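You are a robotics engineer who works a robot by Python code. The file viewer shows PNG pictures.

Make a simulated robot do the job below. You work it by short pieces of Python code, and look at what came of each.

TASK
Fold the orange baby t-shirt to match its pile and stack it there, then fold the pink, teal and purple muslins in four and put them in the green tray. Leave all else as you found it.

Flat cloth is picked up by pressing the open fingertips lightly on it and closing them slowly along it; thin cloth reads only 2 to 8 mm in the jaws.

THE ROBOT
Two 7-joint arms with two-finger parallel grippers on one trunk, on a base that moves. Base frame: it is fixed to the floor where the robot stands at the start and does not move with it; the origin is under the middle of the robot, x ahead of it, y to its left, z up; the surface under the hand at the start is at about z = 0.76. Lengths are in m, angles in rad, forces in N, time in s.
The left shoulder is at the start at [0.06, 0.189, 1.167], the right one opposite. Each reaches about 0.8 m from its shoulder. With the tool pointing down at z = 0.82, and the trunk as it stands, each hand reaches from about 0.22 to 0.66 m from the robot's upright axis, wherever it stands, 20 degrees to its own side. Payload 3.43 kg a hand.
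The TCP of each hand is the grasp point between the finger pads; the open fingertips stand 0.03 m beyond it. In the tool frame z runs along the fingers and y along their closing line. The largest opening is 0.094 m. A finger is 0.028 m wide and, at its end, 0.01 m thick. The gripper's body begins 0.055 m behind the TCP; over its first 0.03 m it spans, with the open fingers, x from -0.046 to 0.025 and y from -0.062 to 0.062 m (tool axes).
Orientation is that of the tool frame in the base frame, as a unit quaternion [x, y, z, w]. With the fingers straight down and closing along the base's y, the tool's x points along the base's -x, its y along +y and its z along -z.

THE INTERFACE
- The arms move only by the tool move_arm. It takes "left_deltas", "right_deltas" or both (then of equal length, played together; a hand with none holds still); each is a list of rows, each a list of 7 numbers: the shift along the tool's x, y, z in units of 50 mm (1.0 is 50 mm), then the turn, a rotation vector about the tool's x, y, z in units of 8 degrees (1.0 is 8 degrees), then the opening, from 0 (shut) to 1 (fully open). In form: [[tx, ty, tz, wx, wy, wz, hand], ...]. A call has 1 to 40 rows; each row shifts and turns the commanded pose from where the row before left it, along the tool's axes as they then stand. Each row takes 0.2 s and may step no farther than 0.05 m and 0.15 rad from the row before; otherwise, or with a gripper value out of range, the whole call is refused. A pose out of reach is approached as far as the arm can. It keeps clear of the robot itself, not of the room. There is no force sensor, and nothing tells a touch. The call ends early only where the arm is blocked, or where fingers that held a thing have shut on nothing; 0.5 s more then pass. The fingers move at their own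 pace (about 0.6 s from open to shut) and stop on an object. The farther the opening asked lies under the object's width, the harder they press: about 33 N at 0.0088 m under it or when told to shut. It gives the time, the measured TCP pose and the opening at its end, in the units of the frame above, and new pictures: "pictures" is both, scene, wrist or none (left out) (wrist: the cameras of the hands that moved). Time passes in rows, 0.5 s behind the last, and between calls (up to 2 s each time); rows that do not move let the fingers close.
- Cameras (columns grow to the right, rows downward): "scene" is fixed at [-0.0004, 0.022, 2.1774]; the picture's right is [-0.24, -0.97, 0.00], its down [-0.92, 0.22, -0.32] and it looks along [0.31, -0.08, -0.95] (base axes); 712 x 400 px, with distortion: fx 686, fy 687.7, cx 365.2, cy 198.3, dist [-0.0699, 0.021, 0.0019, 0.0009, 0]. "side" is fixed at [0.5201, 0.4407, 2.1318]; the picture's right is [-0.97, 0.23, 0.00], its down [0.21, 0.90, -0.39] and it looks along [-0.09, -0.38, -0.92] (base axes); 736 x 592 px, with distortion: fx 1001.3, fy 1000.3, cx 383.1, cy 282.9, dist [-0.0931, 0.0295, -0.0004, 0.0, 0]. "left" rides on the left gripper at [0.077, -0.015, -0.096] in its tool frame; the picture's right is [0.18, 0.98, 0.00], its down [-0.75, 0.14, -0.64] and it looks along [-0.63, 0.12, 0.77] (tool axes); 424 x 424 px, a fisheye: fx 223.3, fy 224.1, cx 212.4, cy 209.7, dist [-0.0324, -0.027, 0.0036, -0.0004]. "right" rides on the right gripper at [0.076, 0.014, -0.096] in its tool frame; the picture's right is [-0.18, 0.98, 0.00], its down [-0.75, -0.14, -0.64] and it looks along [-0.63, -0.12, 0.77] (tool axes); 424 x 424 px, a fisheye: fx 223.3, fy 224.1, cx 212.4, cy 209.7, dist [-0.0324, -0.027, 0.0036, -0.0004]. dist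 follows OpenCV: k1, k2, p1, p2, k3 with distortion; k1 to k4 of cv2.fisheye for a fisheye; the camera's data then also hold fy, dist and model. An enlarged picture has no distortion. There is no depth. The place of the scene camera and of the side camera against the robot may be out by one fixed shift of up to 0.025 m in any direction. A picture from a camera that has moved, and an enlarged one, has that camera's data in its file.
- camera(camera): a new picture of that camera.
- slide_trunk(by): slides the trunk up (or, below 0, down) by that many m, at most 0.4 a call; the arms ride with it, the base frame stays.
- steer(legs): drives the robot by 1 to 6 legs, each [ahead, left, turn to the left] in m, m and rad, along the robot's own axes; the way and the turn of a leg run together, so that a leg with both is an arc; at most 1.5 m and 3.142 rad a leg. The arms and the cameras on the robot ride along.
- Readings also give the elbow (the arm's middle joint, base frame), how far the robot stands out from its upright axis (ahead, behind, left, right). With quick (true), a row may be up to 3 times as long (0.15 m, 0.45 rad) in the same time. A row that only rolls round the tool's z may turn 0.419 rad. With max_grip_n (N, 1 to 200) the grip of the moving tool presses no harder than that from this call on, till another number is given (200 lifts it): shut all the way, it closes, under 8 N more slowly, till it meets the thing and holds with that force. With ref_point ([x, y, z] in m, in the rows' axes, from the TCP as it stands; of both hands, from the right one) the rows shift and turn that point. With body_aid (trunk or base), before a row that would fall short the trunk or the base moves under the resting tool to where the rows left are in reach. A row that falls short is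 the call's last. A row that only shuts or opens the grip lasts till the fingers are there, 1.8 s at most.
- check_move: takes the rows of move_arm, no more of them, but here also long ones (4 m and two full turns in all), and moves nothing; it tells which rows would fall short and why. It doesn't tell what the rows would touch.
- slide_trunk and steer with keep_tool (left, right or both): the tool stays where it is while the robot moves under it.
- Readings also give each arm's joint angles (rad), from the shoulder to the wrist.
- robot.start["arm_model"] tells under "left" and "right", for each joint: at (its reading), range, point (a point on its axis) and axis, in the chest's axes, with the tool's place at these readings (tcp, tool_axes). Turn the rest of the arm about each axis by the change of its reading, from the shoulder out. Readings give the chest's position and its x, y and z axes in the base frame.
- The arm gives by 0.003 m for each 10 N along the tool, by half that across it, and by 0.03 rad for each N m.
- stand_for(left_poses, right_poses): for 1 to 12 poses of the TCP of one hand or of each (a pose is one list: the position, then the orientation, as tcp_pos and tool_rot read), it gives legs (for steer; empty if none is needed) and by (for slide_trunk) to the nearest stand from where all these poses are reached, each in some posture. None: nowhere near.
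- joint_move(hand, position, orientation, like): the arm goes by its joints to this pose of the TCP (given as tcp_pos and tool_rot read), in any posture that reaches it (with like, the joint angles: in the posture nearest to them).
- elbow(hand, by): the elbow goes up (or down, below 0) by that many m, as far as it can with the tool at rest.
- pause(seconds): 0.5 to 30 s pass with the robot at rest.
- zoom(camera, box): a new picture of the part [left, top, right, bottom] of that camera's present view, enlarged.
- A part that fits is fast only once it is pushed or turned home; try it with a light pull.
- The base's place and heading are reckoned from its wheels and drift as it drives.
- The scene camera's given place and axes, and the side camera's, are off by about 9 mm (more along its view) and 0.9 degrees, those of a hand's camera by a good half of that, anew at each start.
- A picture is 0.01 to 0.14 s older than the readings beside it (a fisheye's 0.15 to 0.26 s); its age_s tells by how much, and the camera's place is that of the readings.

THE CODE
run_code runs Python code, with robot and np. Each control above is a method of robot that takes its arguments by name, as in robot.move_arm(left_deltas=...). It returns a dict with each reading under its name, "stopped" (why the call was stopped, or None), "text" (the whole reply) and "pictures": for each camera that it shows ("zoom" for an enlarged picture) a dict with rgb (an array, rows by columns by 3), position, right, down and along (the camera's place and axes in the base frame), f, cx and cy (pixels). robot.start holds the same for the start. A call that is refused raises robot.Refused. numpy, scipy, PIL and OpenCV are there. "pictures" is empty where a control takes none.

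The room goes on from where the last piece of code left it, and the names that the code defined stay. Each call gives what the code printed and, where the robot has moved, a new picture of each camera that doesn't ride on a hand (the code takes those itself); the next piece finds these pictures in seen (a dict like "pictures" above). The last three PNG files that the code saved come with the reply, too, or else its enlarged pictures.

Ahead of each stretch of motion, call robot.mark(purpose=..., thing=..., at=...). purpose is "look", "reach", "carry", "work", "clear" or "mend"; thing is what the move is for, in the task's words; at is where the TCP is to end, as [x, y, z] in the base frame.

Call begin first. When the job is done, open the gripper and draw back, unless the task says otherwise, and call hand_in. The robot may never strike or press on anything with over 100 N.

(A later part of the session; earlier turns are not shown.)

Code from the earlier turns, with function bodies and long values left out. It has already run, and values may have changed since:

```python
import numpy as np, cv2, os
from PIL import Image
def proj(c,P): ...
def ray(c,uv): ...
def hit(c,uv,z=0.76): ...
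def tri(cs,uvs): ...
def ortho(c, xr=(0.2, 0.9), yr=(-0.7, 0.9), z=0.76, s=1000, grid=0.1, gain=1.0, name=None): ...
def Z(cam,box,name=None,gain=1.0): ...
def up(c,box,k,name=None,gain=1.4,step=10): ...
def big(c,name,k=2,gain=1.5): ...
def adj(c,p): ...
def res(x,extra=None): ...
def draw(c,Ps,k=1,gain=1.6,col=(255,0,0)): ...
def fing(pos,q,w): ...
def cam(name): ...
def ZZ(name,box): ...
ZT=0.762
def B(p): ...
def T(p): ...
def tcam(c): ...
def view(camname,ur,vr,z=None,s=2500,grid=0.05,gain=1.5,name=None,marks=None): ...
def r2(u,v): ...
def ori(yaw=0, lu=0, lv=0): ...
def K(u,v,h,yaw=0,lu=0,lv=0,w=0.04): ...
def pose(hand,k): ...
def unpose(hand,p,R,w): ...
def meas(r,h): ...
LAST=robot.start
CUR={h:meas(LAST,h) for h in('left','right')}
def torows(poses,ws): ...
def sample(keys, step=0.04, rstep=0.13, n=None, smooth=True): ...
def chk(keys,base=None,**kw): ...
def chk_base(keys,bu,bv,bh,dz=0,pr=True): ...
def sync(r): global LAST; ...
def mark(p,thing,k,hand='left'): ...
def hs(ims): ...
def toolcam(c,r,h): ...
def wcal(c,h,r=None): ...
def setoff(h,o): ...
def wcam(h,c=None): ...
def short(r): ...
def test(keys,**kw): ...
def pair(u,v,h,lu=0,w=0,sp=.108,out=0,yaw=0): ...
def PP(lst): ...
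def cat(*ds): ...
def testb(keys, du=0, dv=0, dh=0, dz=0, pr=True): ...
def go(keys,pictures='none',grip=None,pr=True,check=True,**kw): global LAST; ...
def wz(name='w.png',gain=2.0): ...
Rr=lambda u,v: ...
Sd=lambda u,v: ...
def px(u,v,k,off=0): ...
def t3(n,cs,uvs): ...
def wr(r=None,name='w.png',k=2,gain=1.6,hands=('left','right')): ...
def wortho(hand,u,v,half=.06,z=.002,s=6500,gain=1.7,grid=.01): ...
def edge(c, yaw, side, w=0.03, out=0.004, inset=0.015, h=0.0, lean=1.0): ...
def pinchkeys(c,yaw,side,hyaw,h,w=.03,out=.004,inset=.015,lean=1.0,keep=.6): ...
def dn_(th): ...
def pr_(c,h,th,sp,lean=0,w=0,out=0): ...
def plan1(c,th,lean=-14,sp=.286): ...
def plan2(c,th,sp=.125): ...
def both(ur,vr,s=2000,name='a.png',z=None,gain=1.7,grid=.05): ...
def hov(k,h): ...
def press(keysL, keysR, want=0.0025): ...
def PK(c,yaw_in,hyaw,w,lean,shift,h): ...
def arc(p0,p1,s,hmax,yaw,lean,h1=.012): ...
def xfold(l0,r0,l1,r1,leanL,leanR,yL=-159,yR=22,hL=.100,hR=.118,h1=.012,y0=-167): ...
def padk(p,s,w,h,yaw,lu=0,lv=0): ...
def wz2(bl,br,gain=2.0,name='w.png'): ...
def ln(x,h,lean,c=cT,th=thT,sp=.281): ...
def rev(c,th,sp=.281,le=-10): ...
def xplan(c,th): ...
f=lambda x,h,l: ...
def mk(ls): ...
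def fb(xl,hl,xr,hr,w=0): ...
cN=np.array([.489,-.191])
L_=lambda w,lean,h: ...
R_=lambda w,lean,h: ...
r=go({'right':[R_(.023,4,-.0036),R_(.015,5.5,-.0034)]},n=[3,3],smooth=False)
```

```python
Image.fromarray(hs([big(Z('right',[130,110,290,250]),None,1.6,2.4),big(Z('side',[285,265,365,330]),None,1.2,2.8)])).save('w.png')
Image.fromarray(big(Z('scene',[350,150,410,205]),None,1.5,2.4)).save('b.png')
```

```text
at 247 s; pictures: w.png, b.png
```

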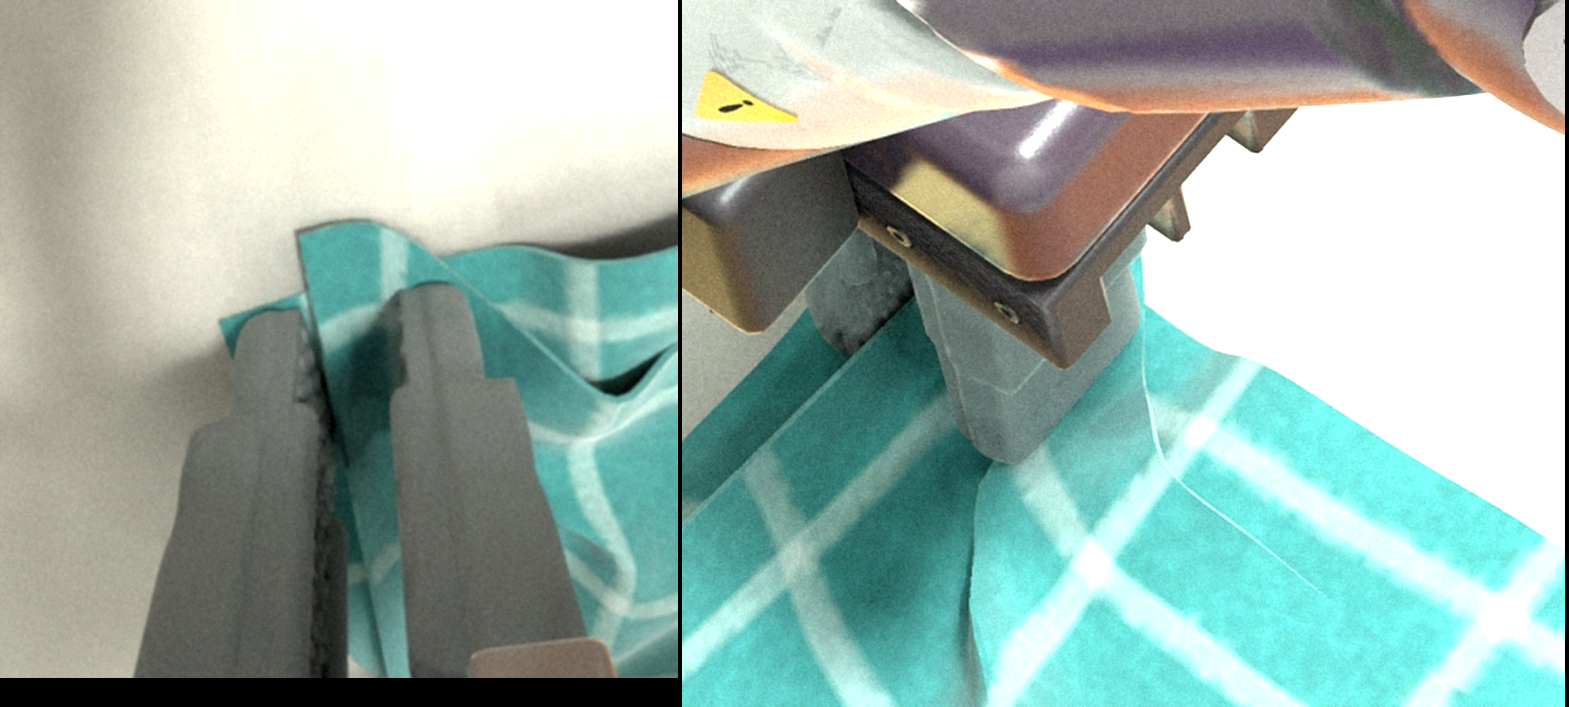

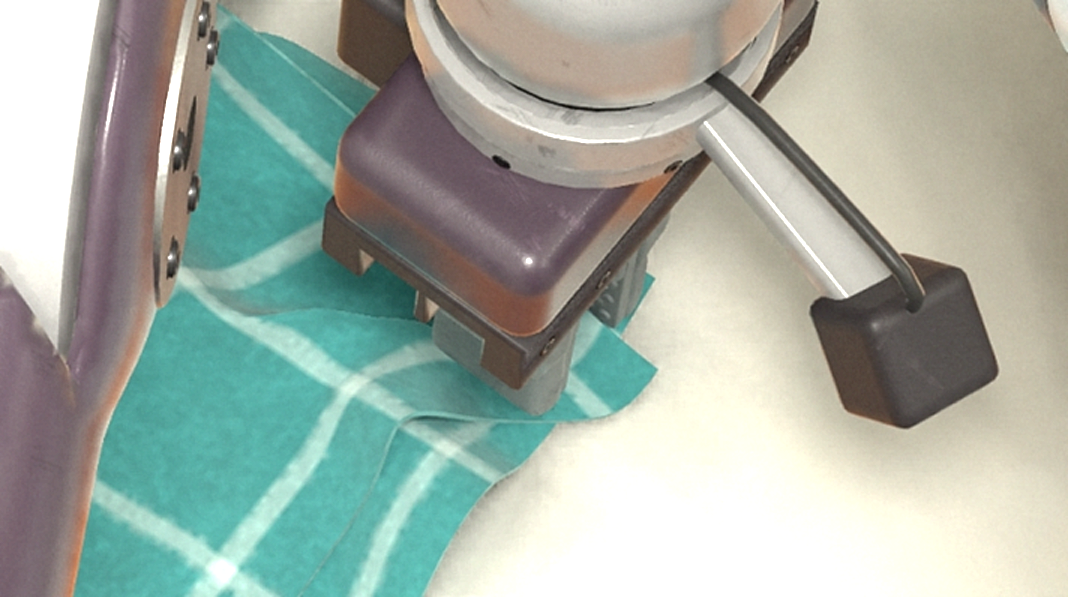

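```python
mark('mend','teal muslin',R_(0,4,0),'right')
a=R_(.018,3.5,.008);b=PK(cN,124,34,.042,1.7,.011+.021,.02)
r=go({'right':[a,b]},n=[2,3])
print(LAST['right_joint angles'])
Image.fromarray(hs([wortho('right',.475,-.17,.05,s=7000,gain=2.2),big(Z('right',[130,110,290,250]),None,1.6,2.4)])).save('a.png')
```

```text
right 5 rows; meas [ 0.4713 -0.1639  0.0193 34.2079  0.932  -1.7718  0.0425] err mm [ 0.2  0.6 -0.7]
[-0.175, 0.897, 0.346, 1.829, 0.407, 0.084, -0.737]
at 248 s; pictures: scene, side, a.png
```

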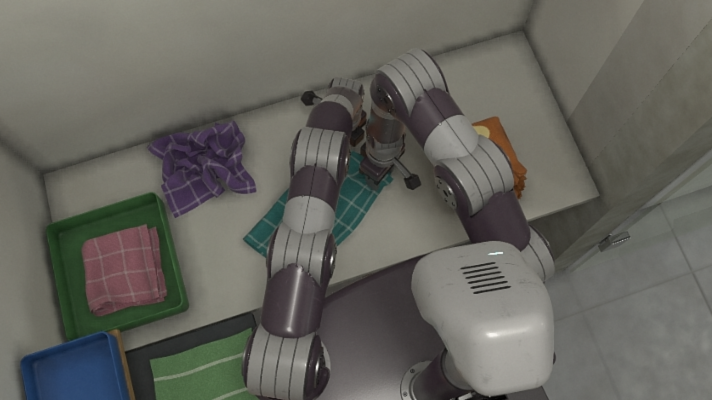

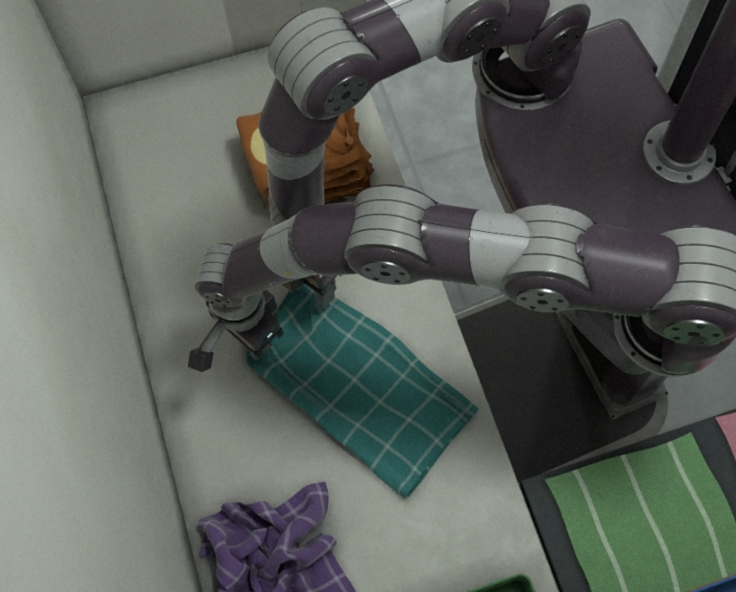

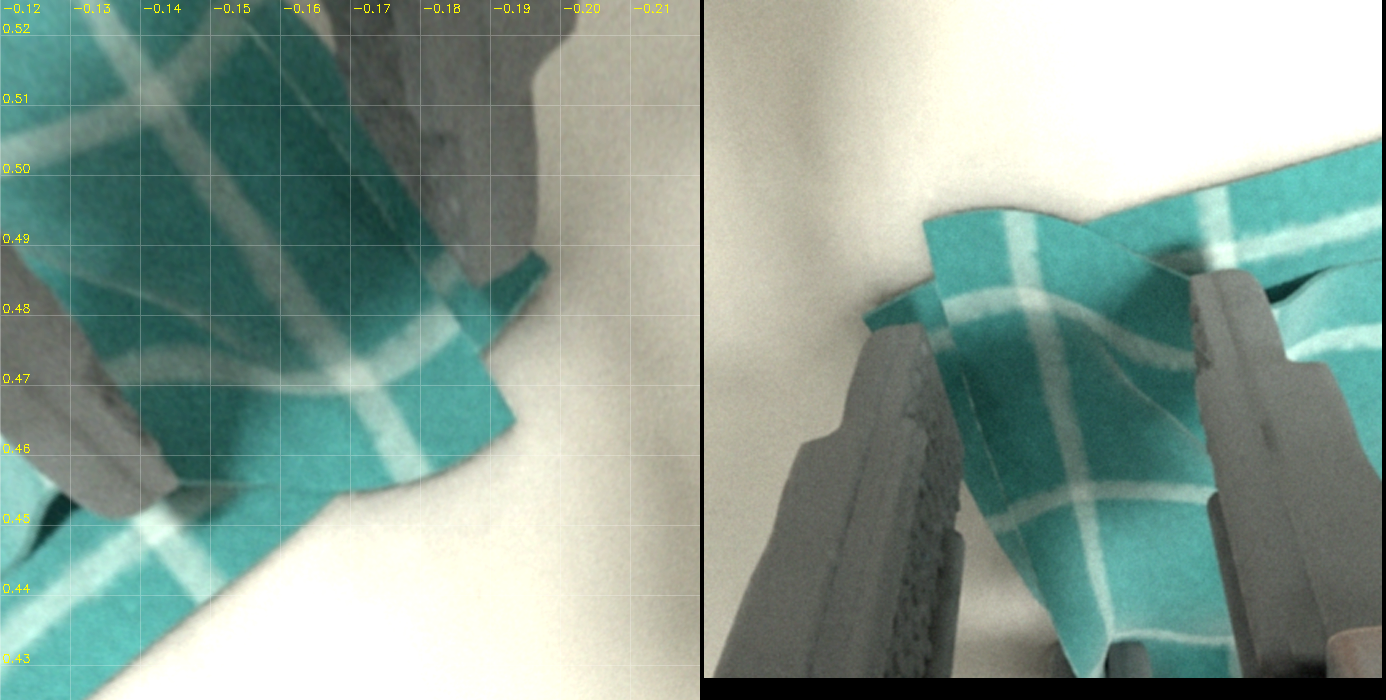

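```python
d2,n2=dn_(39)
cN=np.array([.487,-.198])+.020*d2
R_=lambda w,lean,h:PK(cN,129,38,w,lean,.047-w/2-(.0015 if w==0 else 0),h)
ks={'right':[R_(.041,1.8,.01),R_(.041,1.8,-.0048)]}
r=go(ks,n=[2,2])
i1=big(Z('right',[130,110,290,250]),None,1.6,2.4)
r=go({'right':[R_(.029,2.25,-.0048)]},n=[3],smooth=False)
Image.fromarray(hs([i1,big(Z('right',[130,110,290,250]),None,1.6,2.4)])).save('a.png')
```

```text
right 4 rows; meas [ 0.4863 -0.1641  0.0002 38.1261  0.862  -1.2992  0.0398] err mm [0.4 0.7 5. ]
right 3 rows; meas [ 0.4837 -0.1608  0.0002 37.7221  1.1408 -1.4569  0.0289] err mm [ 1.6 -0.6  5. ]
at 250 s; pictures: scene, side, a.png
```

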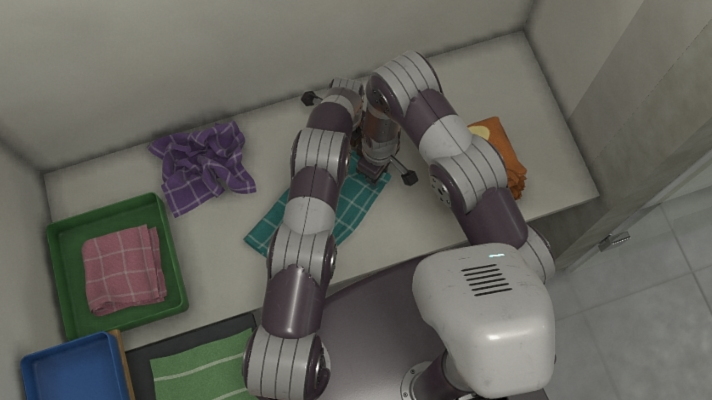

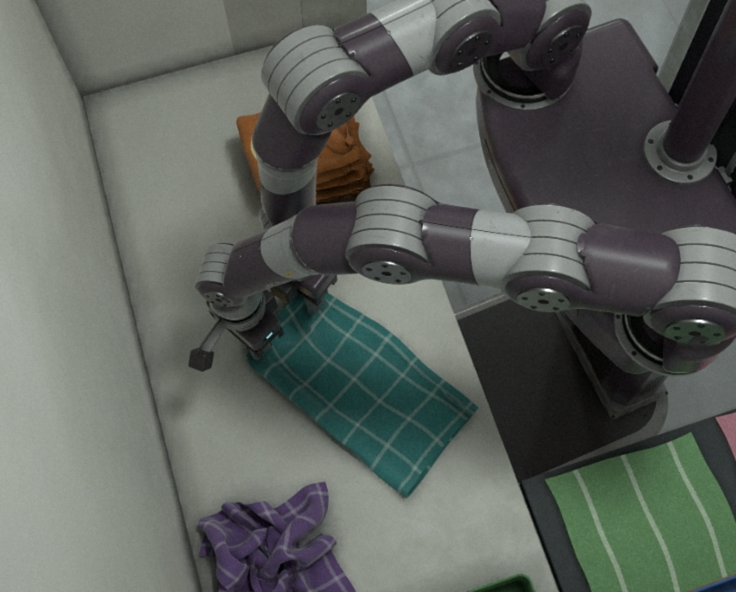

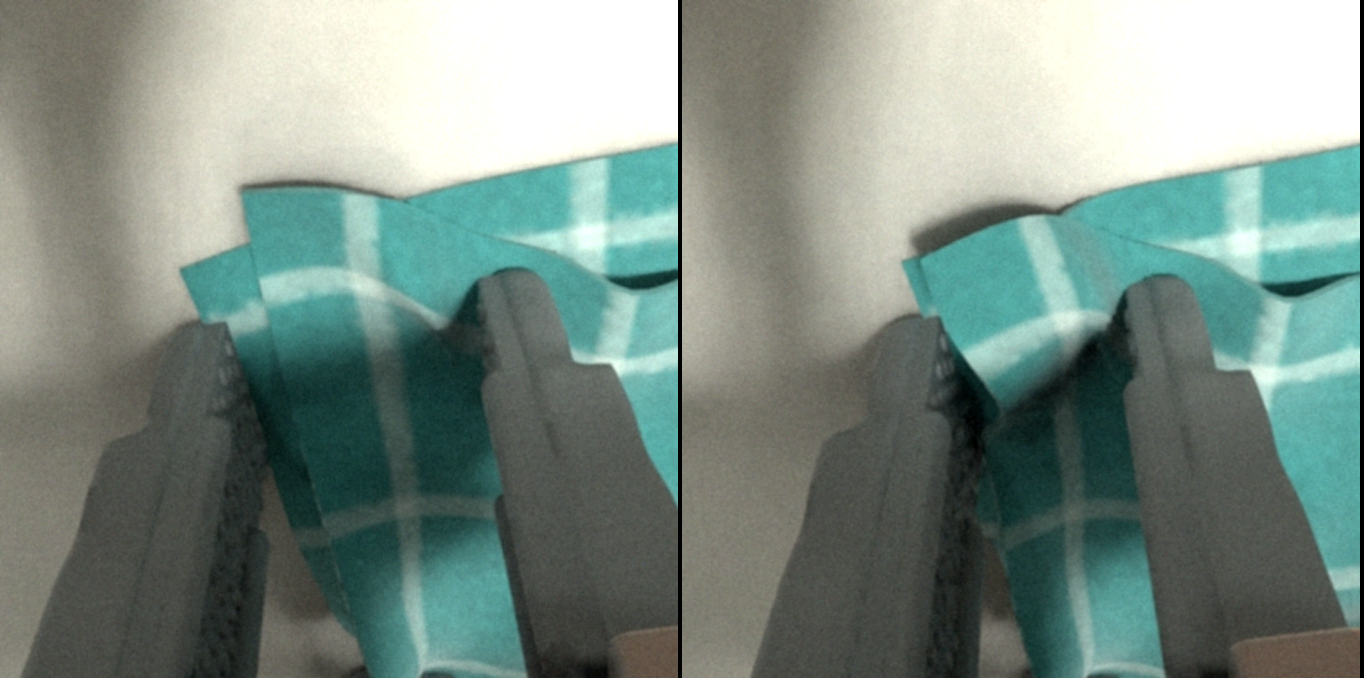

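```python
r=go({'right':[R_(.016,3.3,-.004),R_(0,4.5,-.003),R_(0,4.5,-.003)]},n=[3,3,1],smooth=False)
print(r['left_grip_width'],r['right_grip_width'])
wz(gain=2.4)
both((.28,.62),(-.22,.18),s=2000)
```

```text
right 7 rows; meas [ 0.4766 -0.1503  0.0005 37.7641  2.3485 -3.1349  0.007 ] err mm [ 2.7 -0.2  3.5]
0.0039 0.007
at 252 s; pictures: scene, side, w.png, a.png
```

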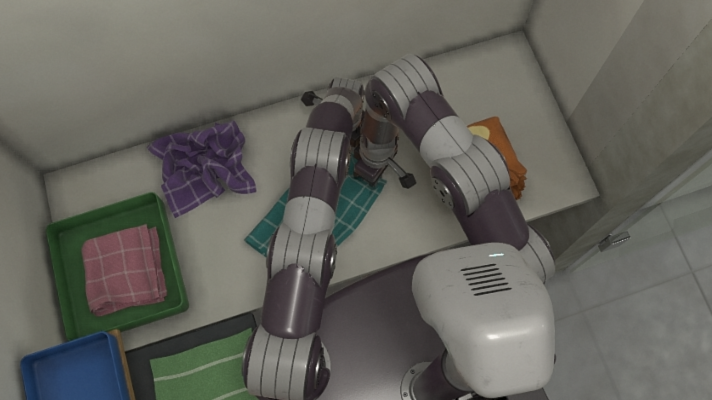

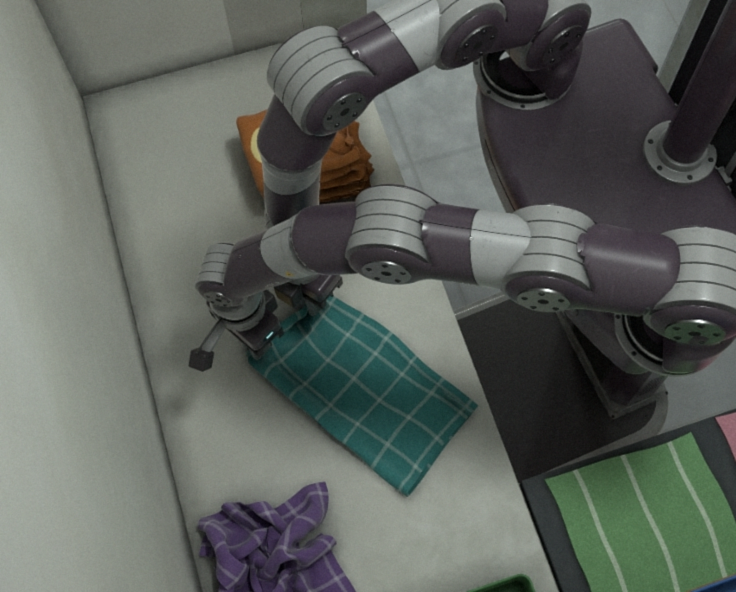

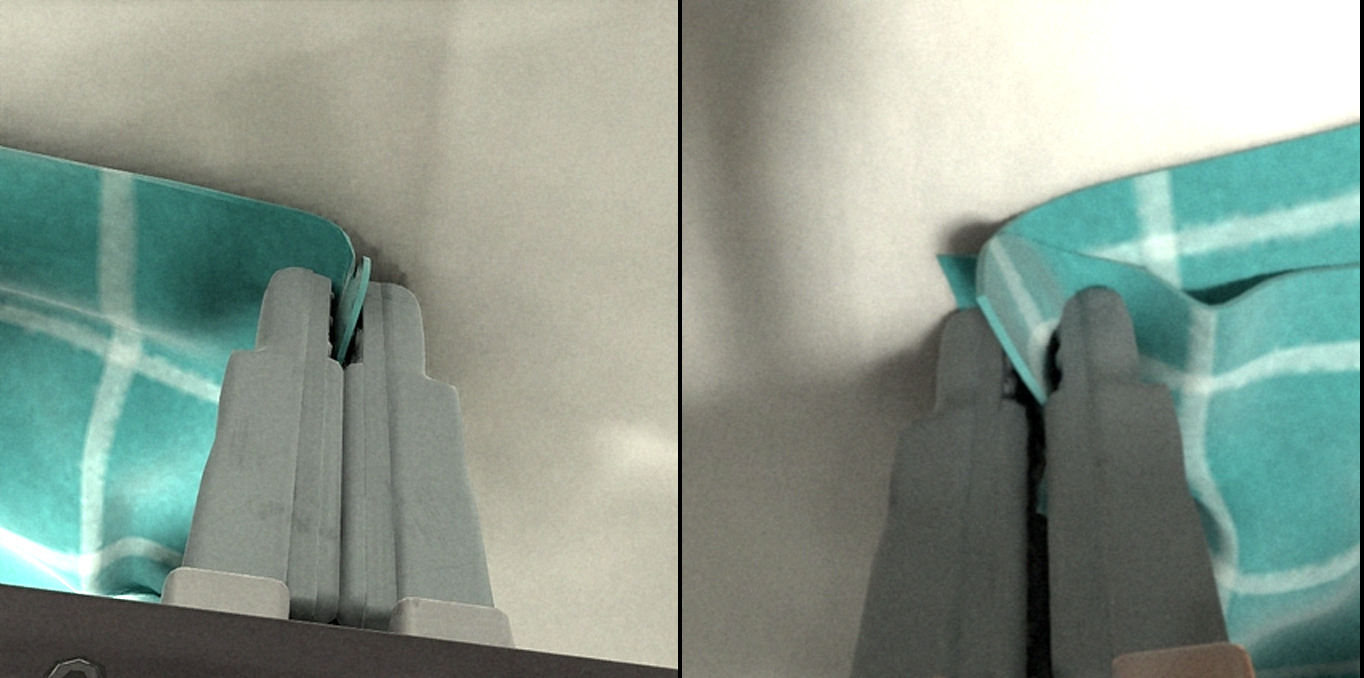

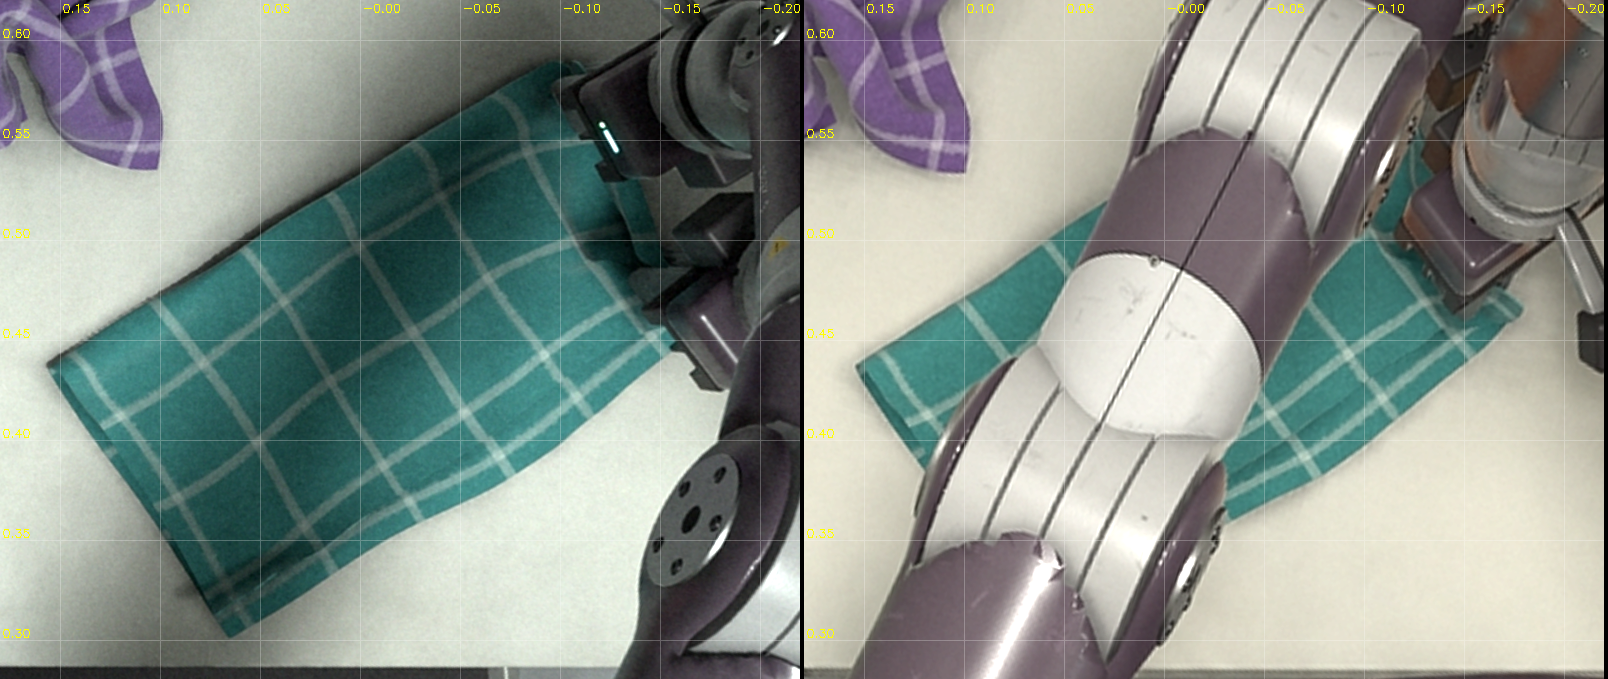

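```python
thT=33;d,n=dn_(thT)
l0=np.array([.5697,-.1095]);r0=np.array([.4766,-.1503]);l1=np.array([.428,.1316]);r1=np.array([.349,.056])
def xfold(l0,r0,l1,r1,leanL,leanR,yL,yR,hL,hR,h1=.012):
    SS=[(.04,.18),(.25,.72),(.5,1),(.76,.66),(.93,.2),(1,0)];a=[];b=[];A=CUR['left'];Bk=CUR['right']
    for s,t in SS:
        q=min(1,2*s)
        a.append(K(*(l0+(l1-l0)*s),h1+(hL-h1)*t,A[3]+(yL-A[3])*q,*(A[4:6]*(1-s)+np.array(leanL)*s),0))
        b.append(K(*(r0+(r1-r0)*s),h1+(hR-h1)*t,Bk[3]+(yR-Bk[3])*q,*(Bk[4:6]*(1-s)+np.array(leanR)*s),0))
    return {'left':a,'right':b}
for lL,lR in[((0,6),(0,3)),((0,4),(0,0)),((2,4),(-2,0))]:
    kk=xfold(l0,r0,l1,r1,lL,lR,-147,33,.116,.10)
    ex={'left':[kk['left'][-1],K(*(l1+.045*n),.01,-147,*lL,.02)],'right':[K(*(r1+.06*n),.008,33,*lR,.02)]*2}
    ok=test(cat(kk,ex));print(lL,lR,ok)
    if ok: break
if ok:
    mark('work','teal muslin',kk['left'][-1])
    r=go({h:v[:5] for h,v in kk.items()},step=.025,pictures='wrist')
    print(r['left_grip_width'],r['right_grip_width'])
    wr(r);Image.fromarray(hs([wortho('left',.45,.11,.08,z=.003,s=4500,gain=2.2),wortho('right',.35,.03,.08,z=.003,s=4500,gain=2.2)])).save('a.png')
```

```text
16 rows left hand would fall short: row 15, 16 (row 15: the arm would meet the other arm; short by 0.013 m and 0.0 rad
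(0, 6) (0, 3) False
(0, 4) (0, 0) True
left 17 rows; meas [   0.4364    0.1159    0.0314 -146.7714    0.6406    3.5849    0.0039] err mm [-1.5  1.1 -1.4]
right 17 rows; meas [ 0.359   0.045   0.0295 33.2286 -0.3616 -0.4447  0.0035] err mm [ 1.   3.5 -0.1]
0.0039 0.0035
at 256 s; pictures: scene, side, w.png, a.png
```

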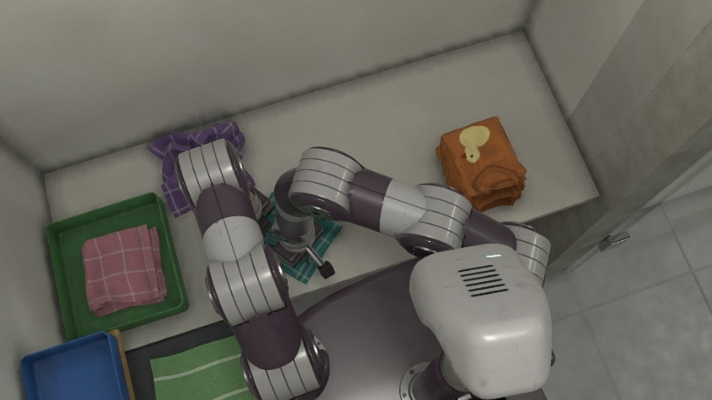

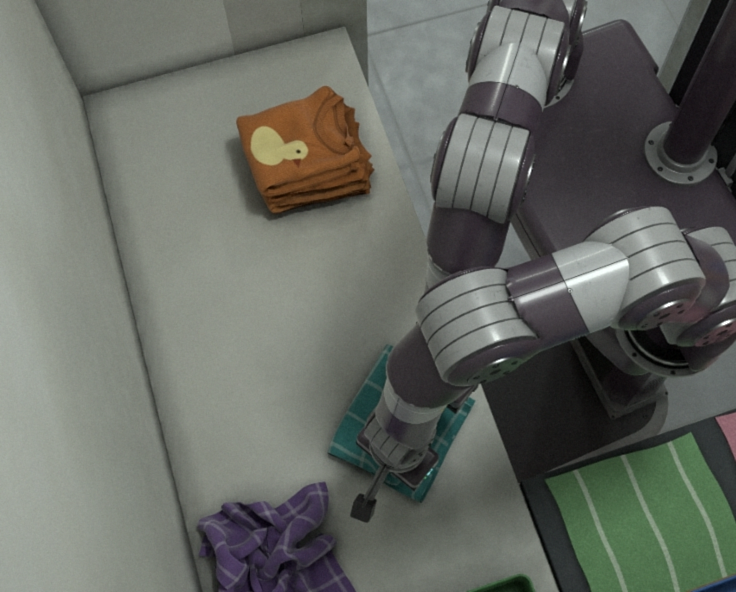

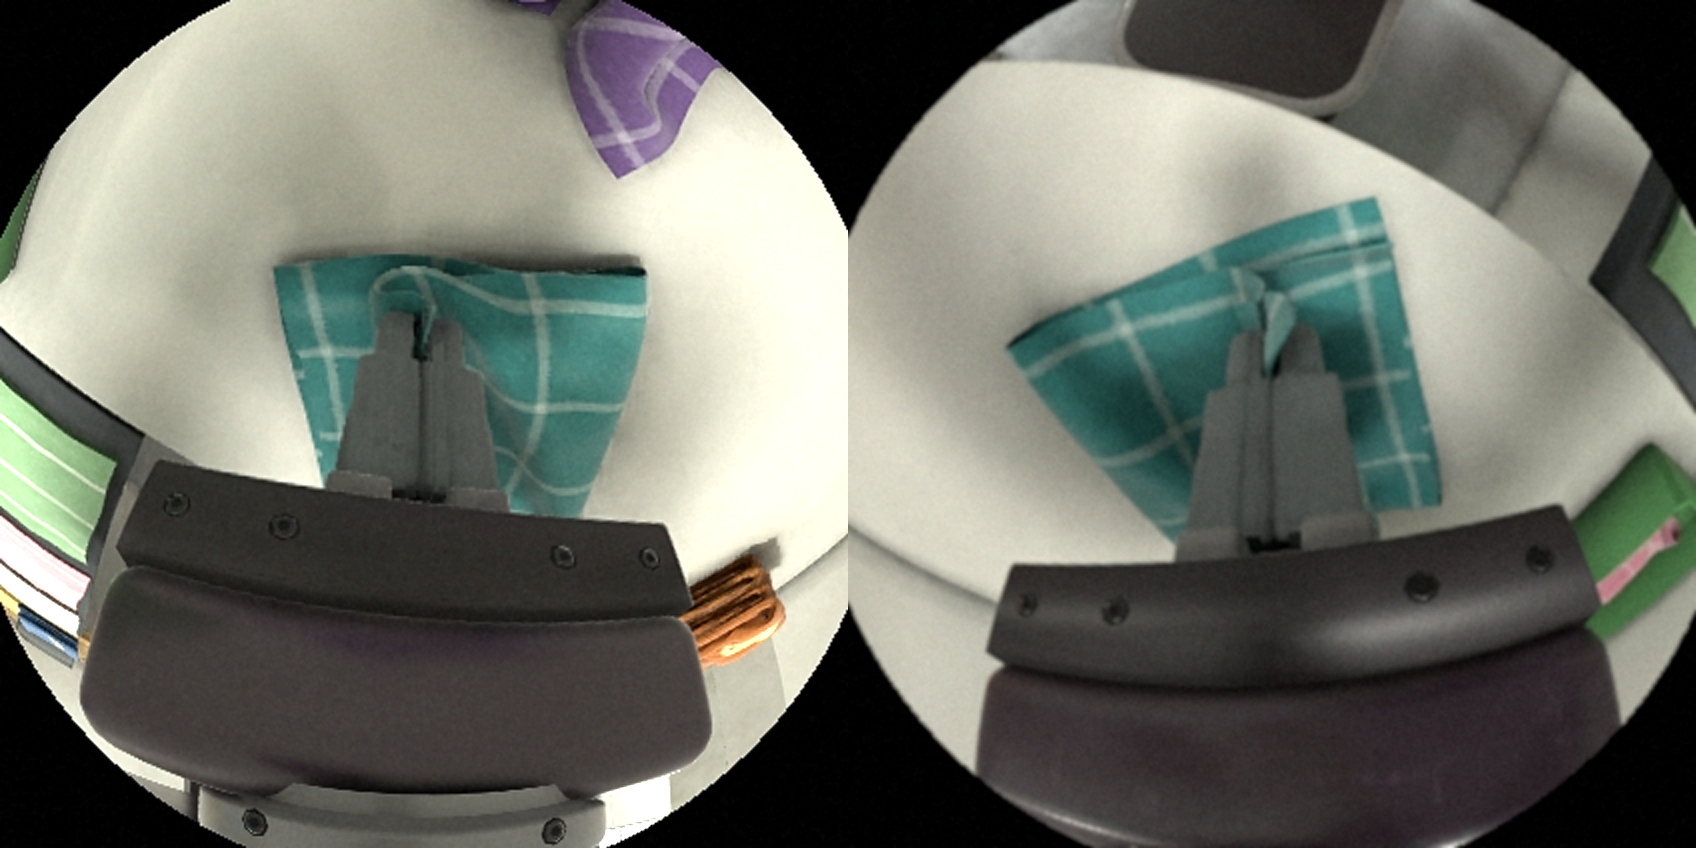

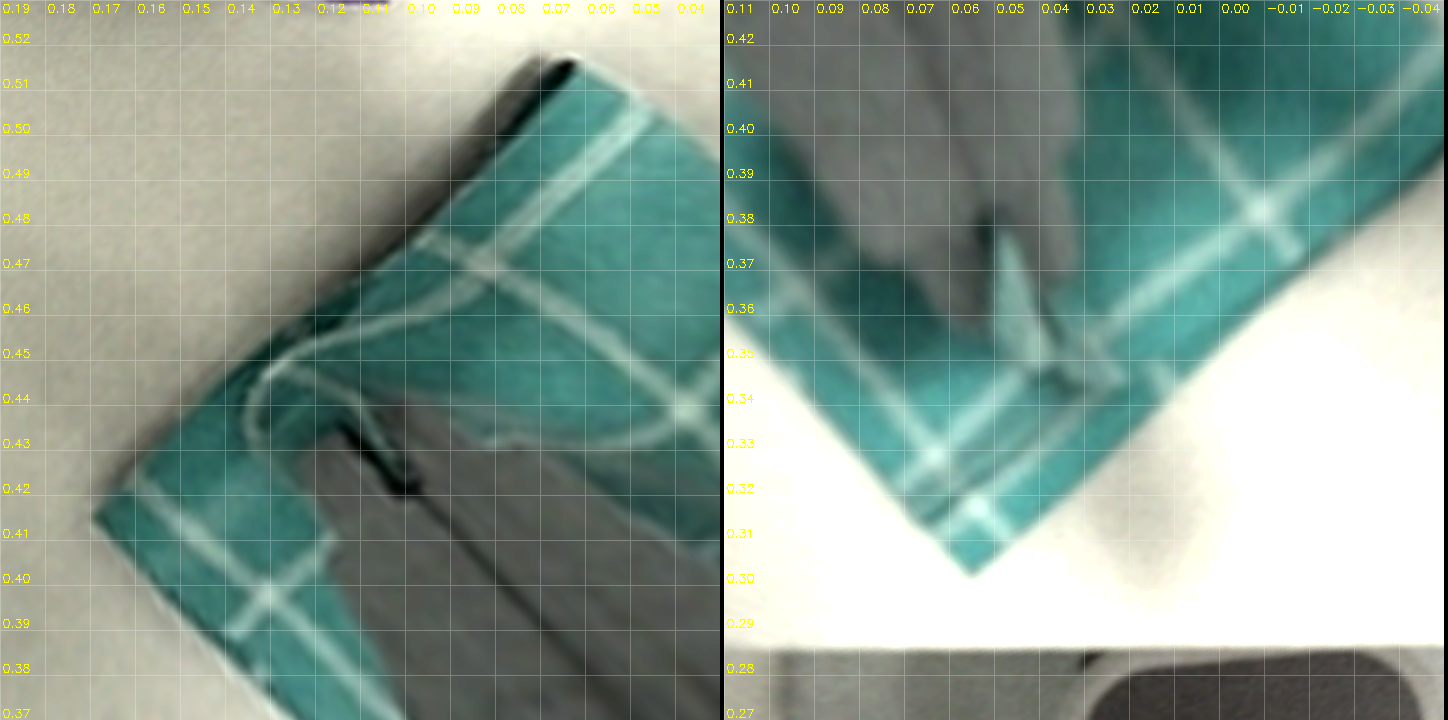

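```python
both((.28,.56),(-.10,.20),s=2800,grid=.02,gain=2.2)
zl,zr=wz2([125,105,335,265],[70,85,290,265],gain=2.2)
Image.fromarray(hs([ortho(wcam('left'),(.28,.56),(-.10,.20),ZT+.004,2800,.02,2.2),ortho(wcam('right'),(.28,.56),(-.10,.20),ZT+.004,2800,.02,2.2)])).save('b.png')
```

```text
at 256 s; pictures: a.png, w.png, b.png
```

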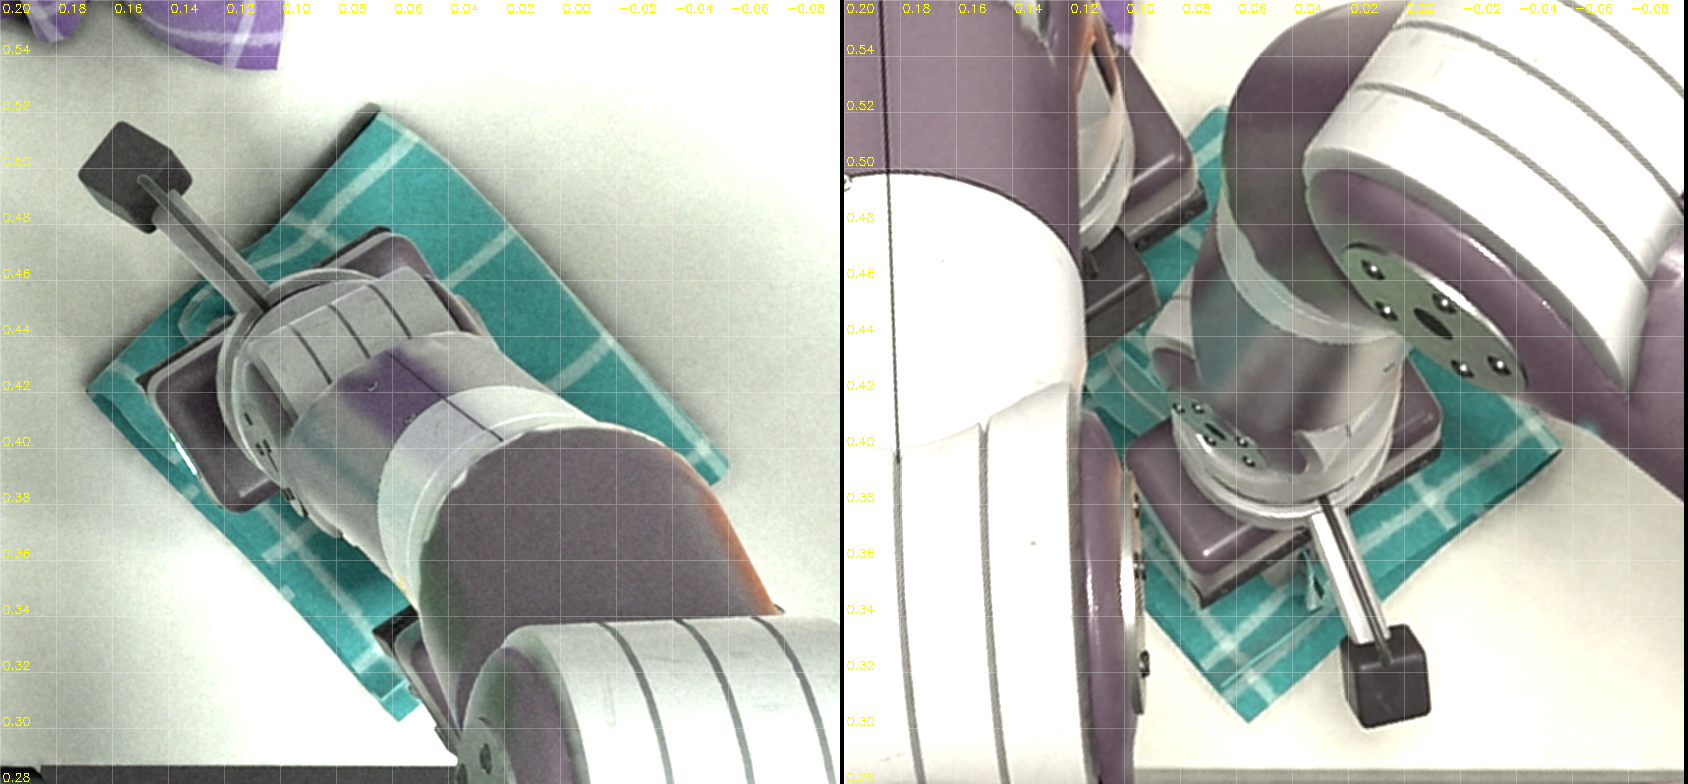

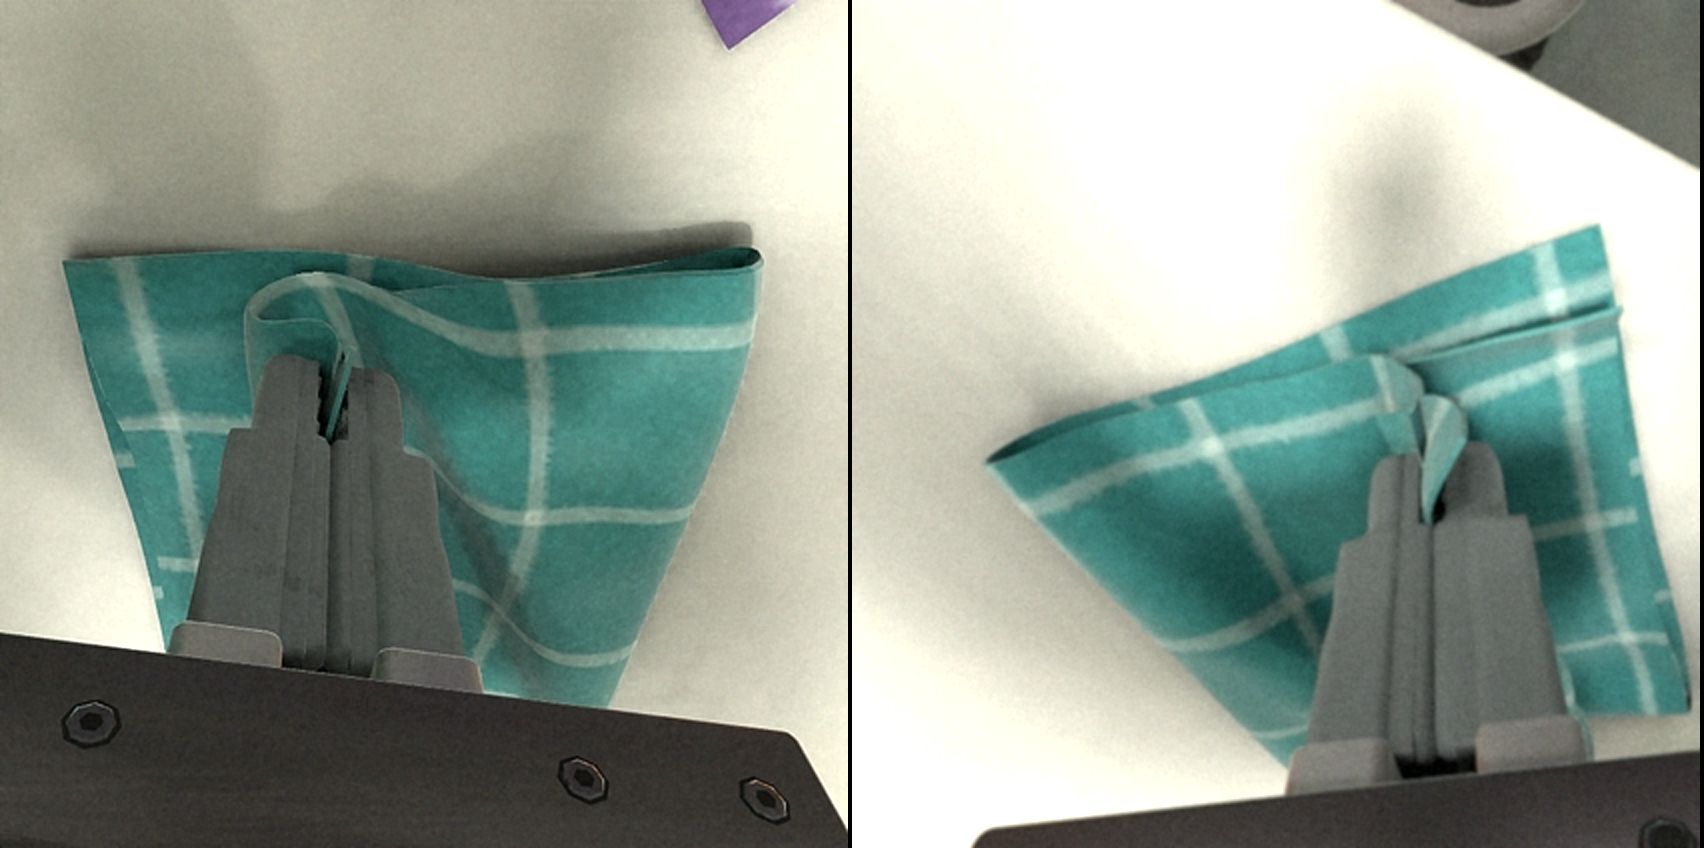

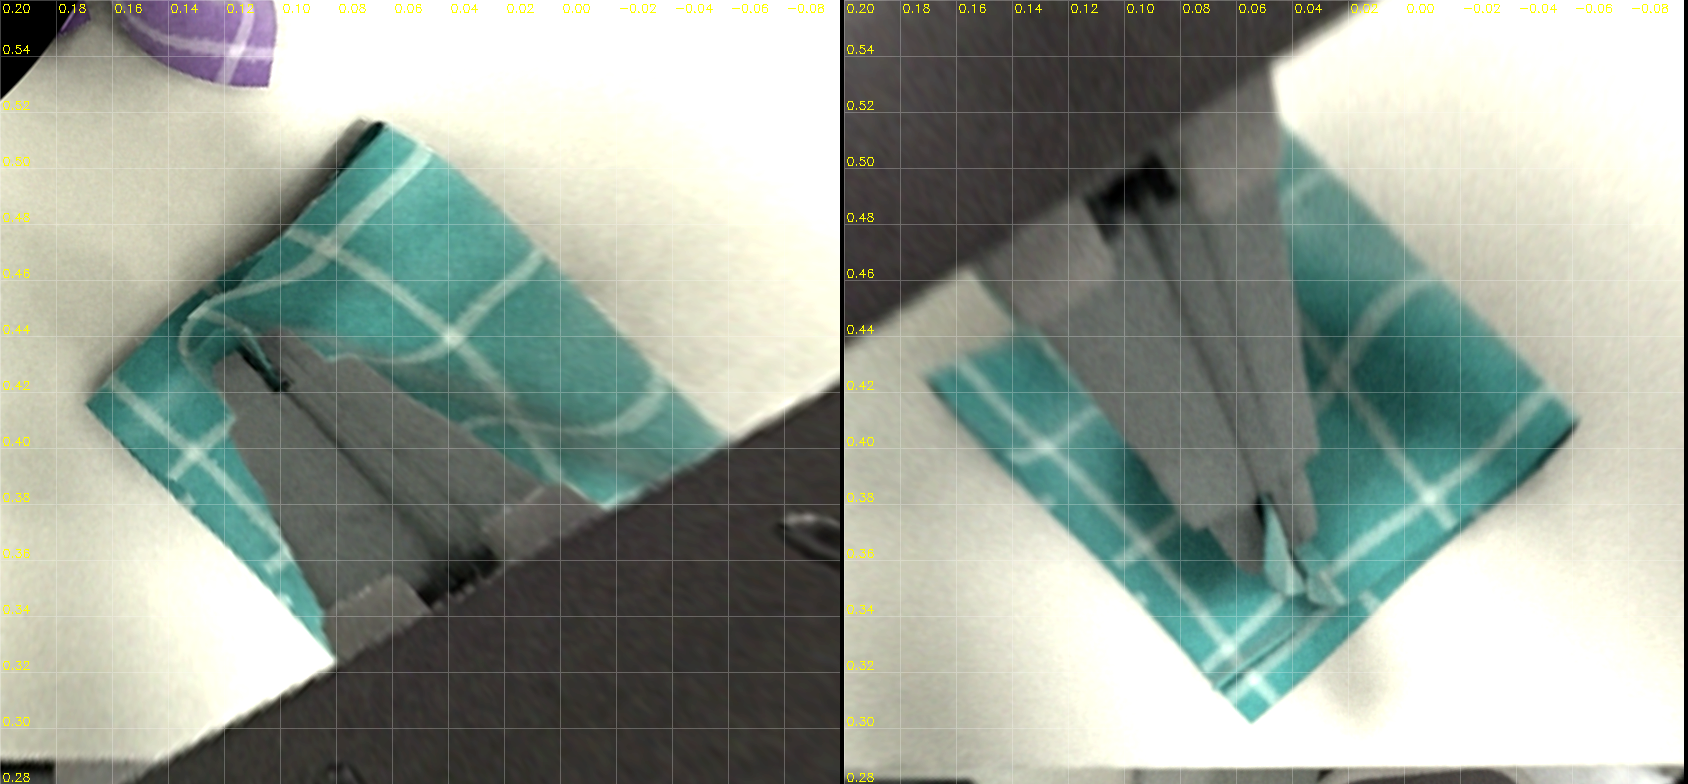

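```python
thT=44;d,n=dn_(thT)
l1=np.array([.408,.143]);r1=np.array([.348,.054])
ks={'left':[K(*l1,.014,-137,0,3,0),K(*l1,.014,-137,0,3,0)],'right':[K(*r1,.011,43,0,0,0),K(*(r1+.004*n),.014,43,0,0,.056)]}
st=K(*(r1+.05*n),.006,43,0,0,.02)
print(test(cat(ks,{'left':[ks['left'][0]],'right':[st]}),n=[4,3,4]))
mark('work','teal muslin',ks['left'][0])
r=go(ks,n=[4,3])
zl,zr=wz2([125,105,335,265],[100,95,310,265],gain=2.3)
```

```text
True
left 7 rows; meas [   0.408     0.145     0.0134 -137.2517   -0.0541    3.0091    0.0035] err mm [ 0.   2.  -0.6]
right 7 rows; meas [ 0.3463  0.0571  0.0128 42.9577 -0.291   0.1427  0.0562] err mm [ 1.1  0.2 -1.2]
at 258 s; pictures: scene, side, w.png
```

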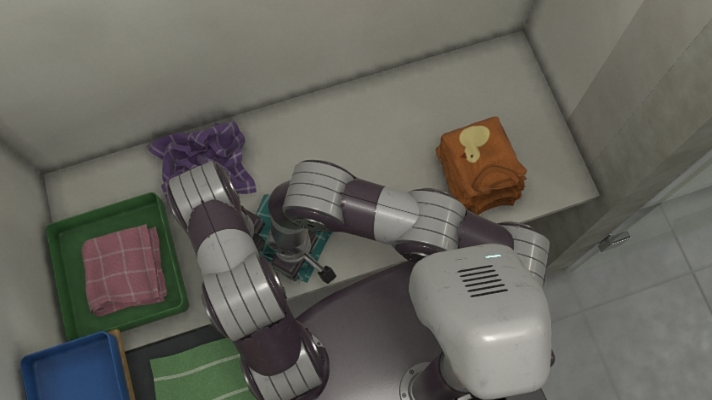

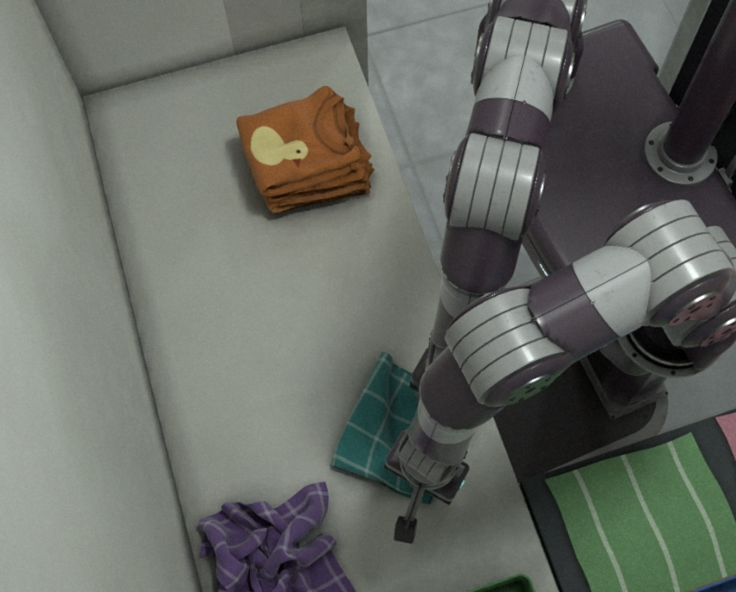

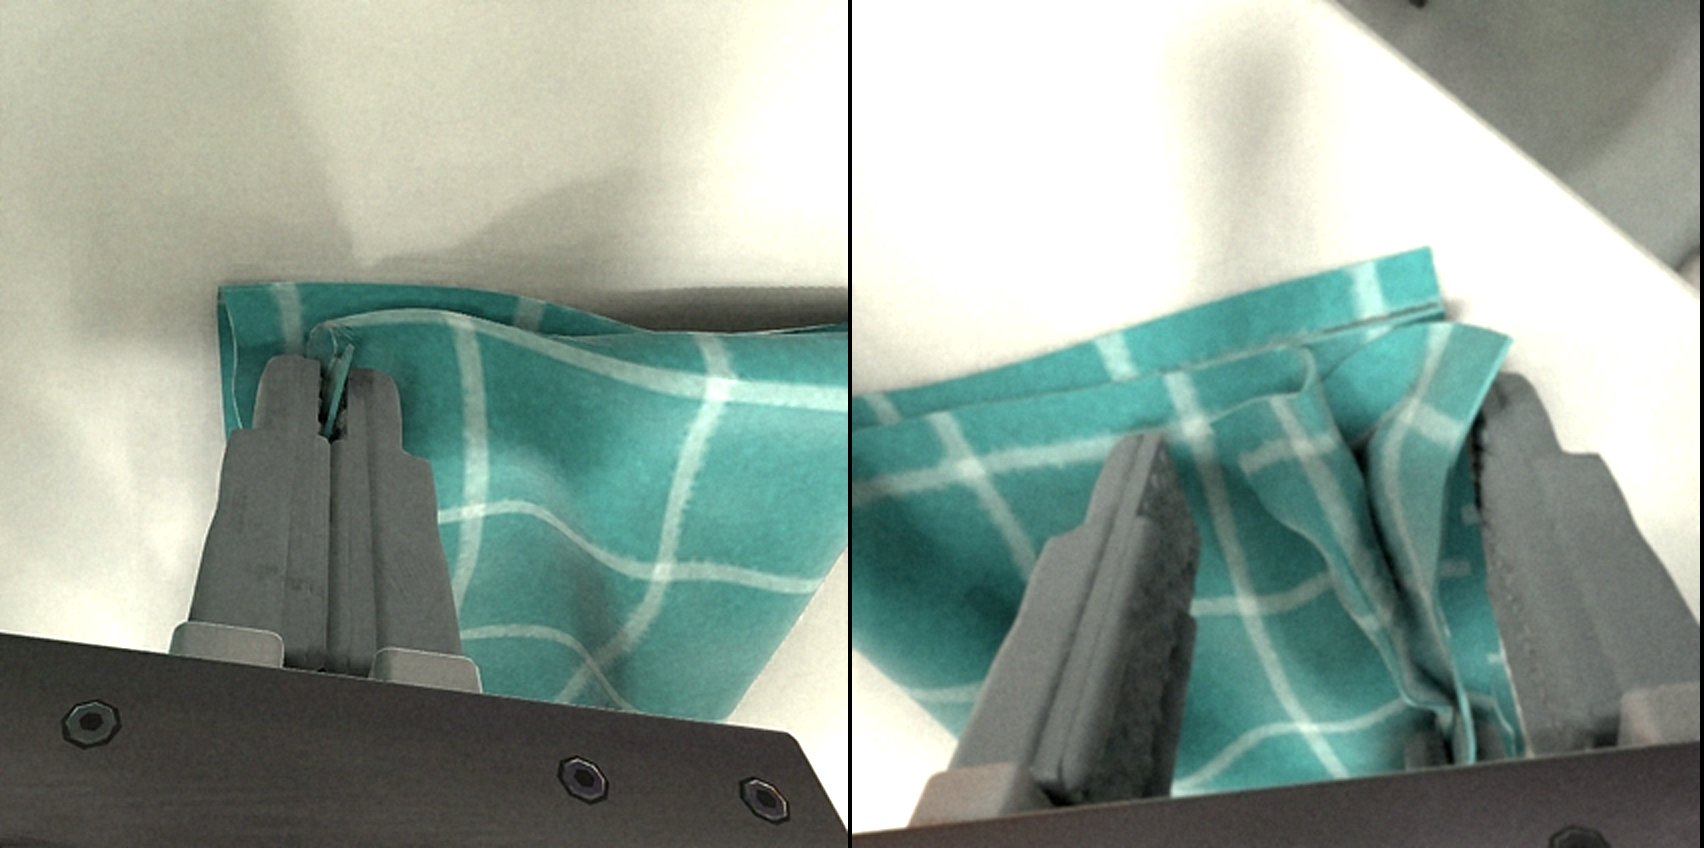

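```python
PR=lambda s,w,h:K(*(r1+n*(s+w/2)),h,43,0,0,w)
PL=lambda s,w,h:K(*(l1+n*(s+w/2)),h,-137,0,3,w)
L0_=CUR['left'].copy()
ks={'left':[L0_,L0_,L0_,PL(-.008,.04,.014),PL(.026,.03,.009),PL(.032,.03,.04)],
    'right':[PR(-.023,.056,.006),PR(.018,.036,.0055),PR(.028,.03,.001),PR(.028,.03,.001),PR(.029,.03,.001),PR(.04,.03,.04)]}
nn=[1,4,2,3,4,3]
ok=test(ks,n=nn,smooth=False);print(ok)
if ok:
    mark('work','teal muslin',ks['left'][-2])
    r=go(ks,n=nn,smooth=False)
    zl,zr=wz2([150,95,360,265],[50,85,270,265],gain=2.2)
```

```text
True
left 17 rows; meas [   0.3754    0.1781    0.0385 -137.0423   -0.0623    3.3686    0.0308] err mm [ 0.1  1.3 -1.5]
right 17 rows; meas [ 0.311   0.0936  0.0393 42.9577 -0.2197  0.2882  0.0296] err mm [ 1.2  0.  -0.7]
at 263 s; pictures: scene, side, w.png
```

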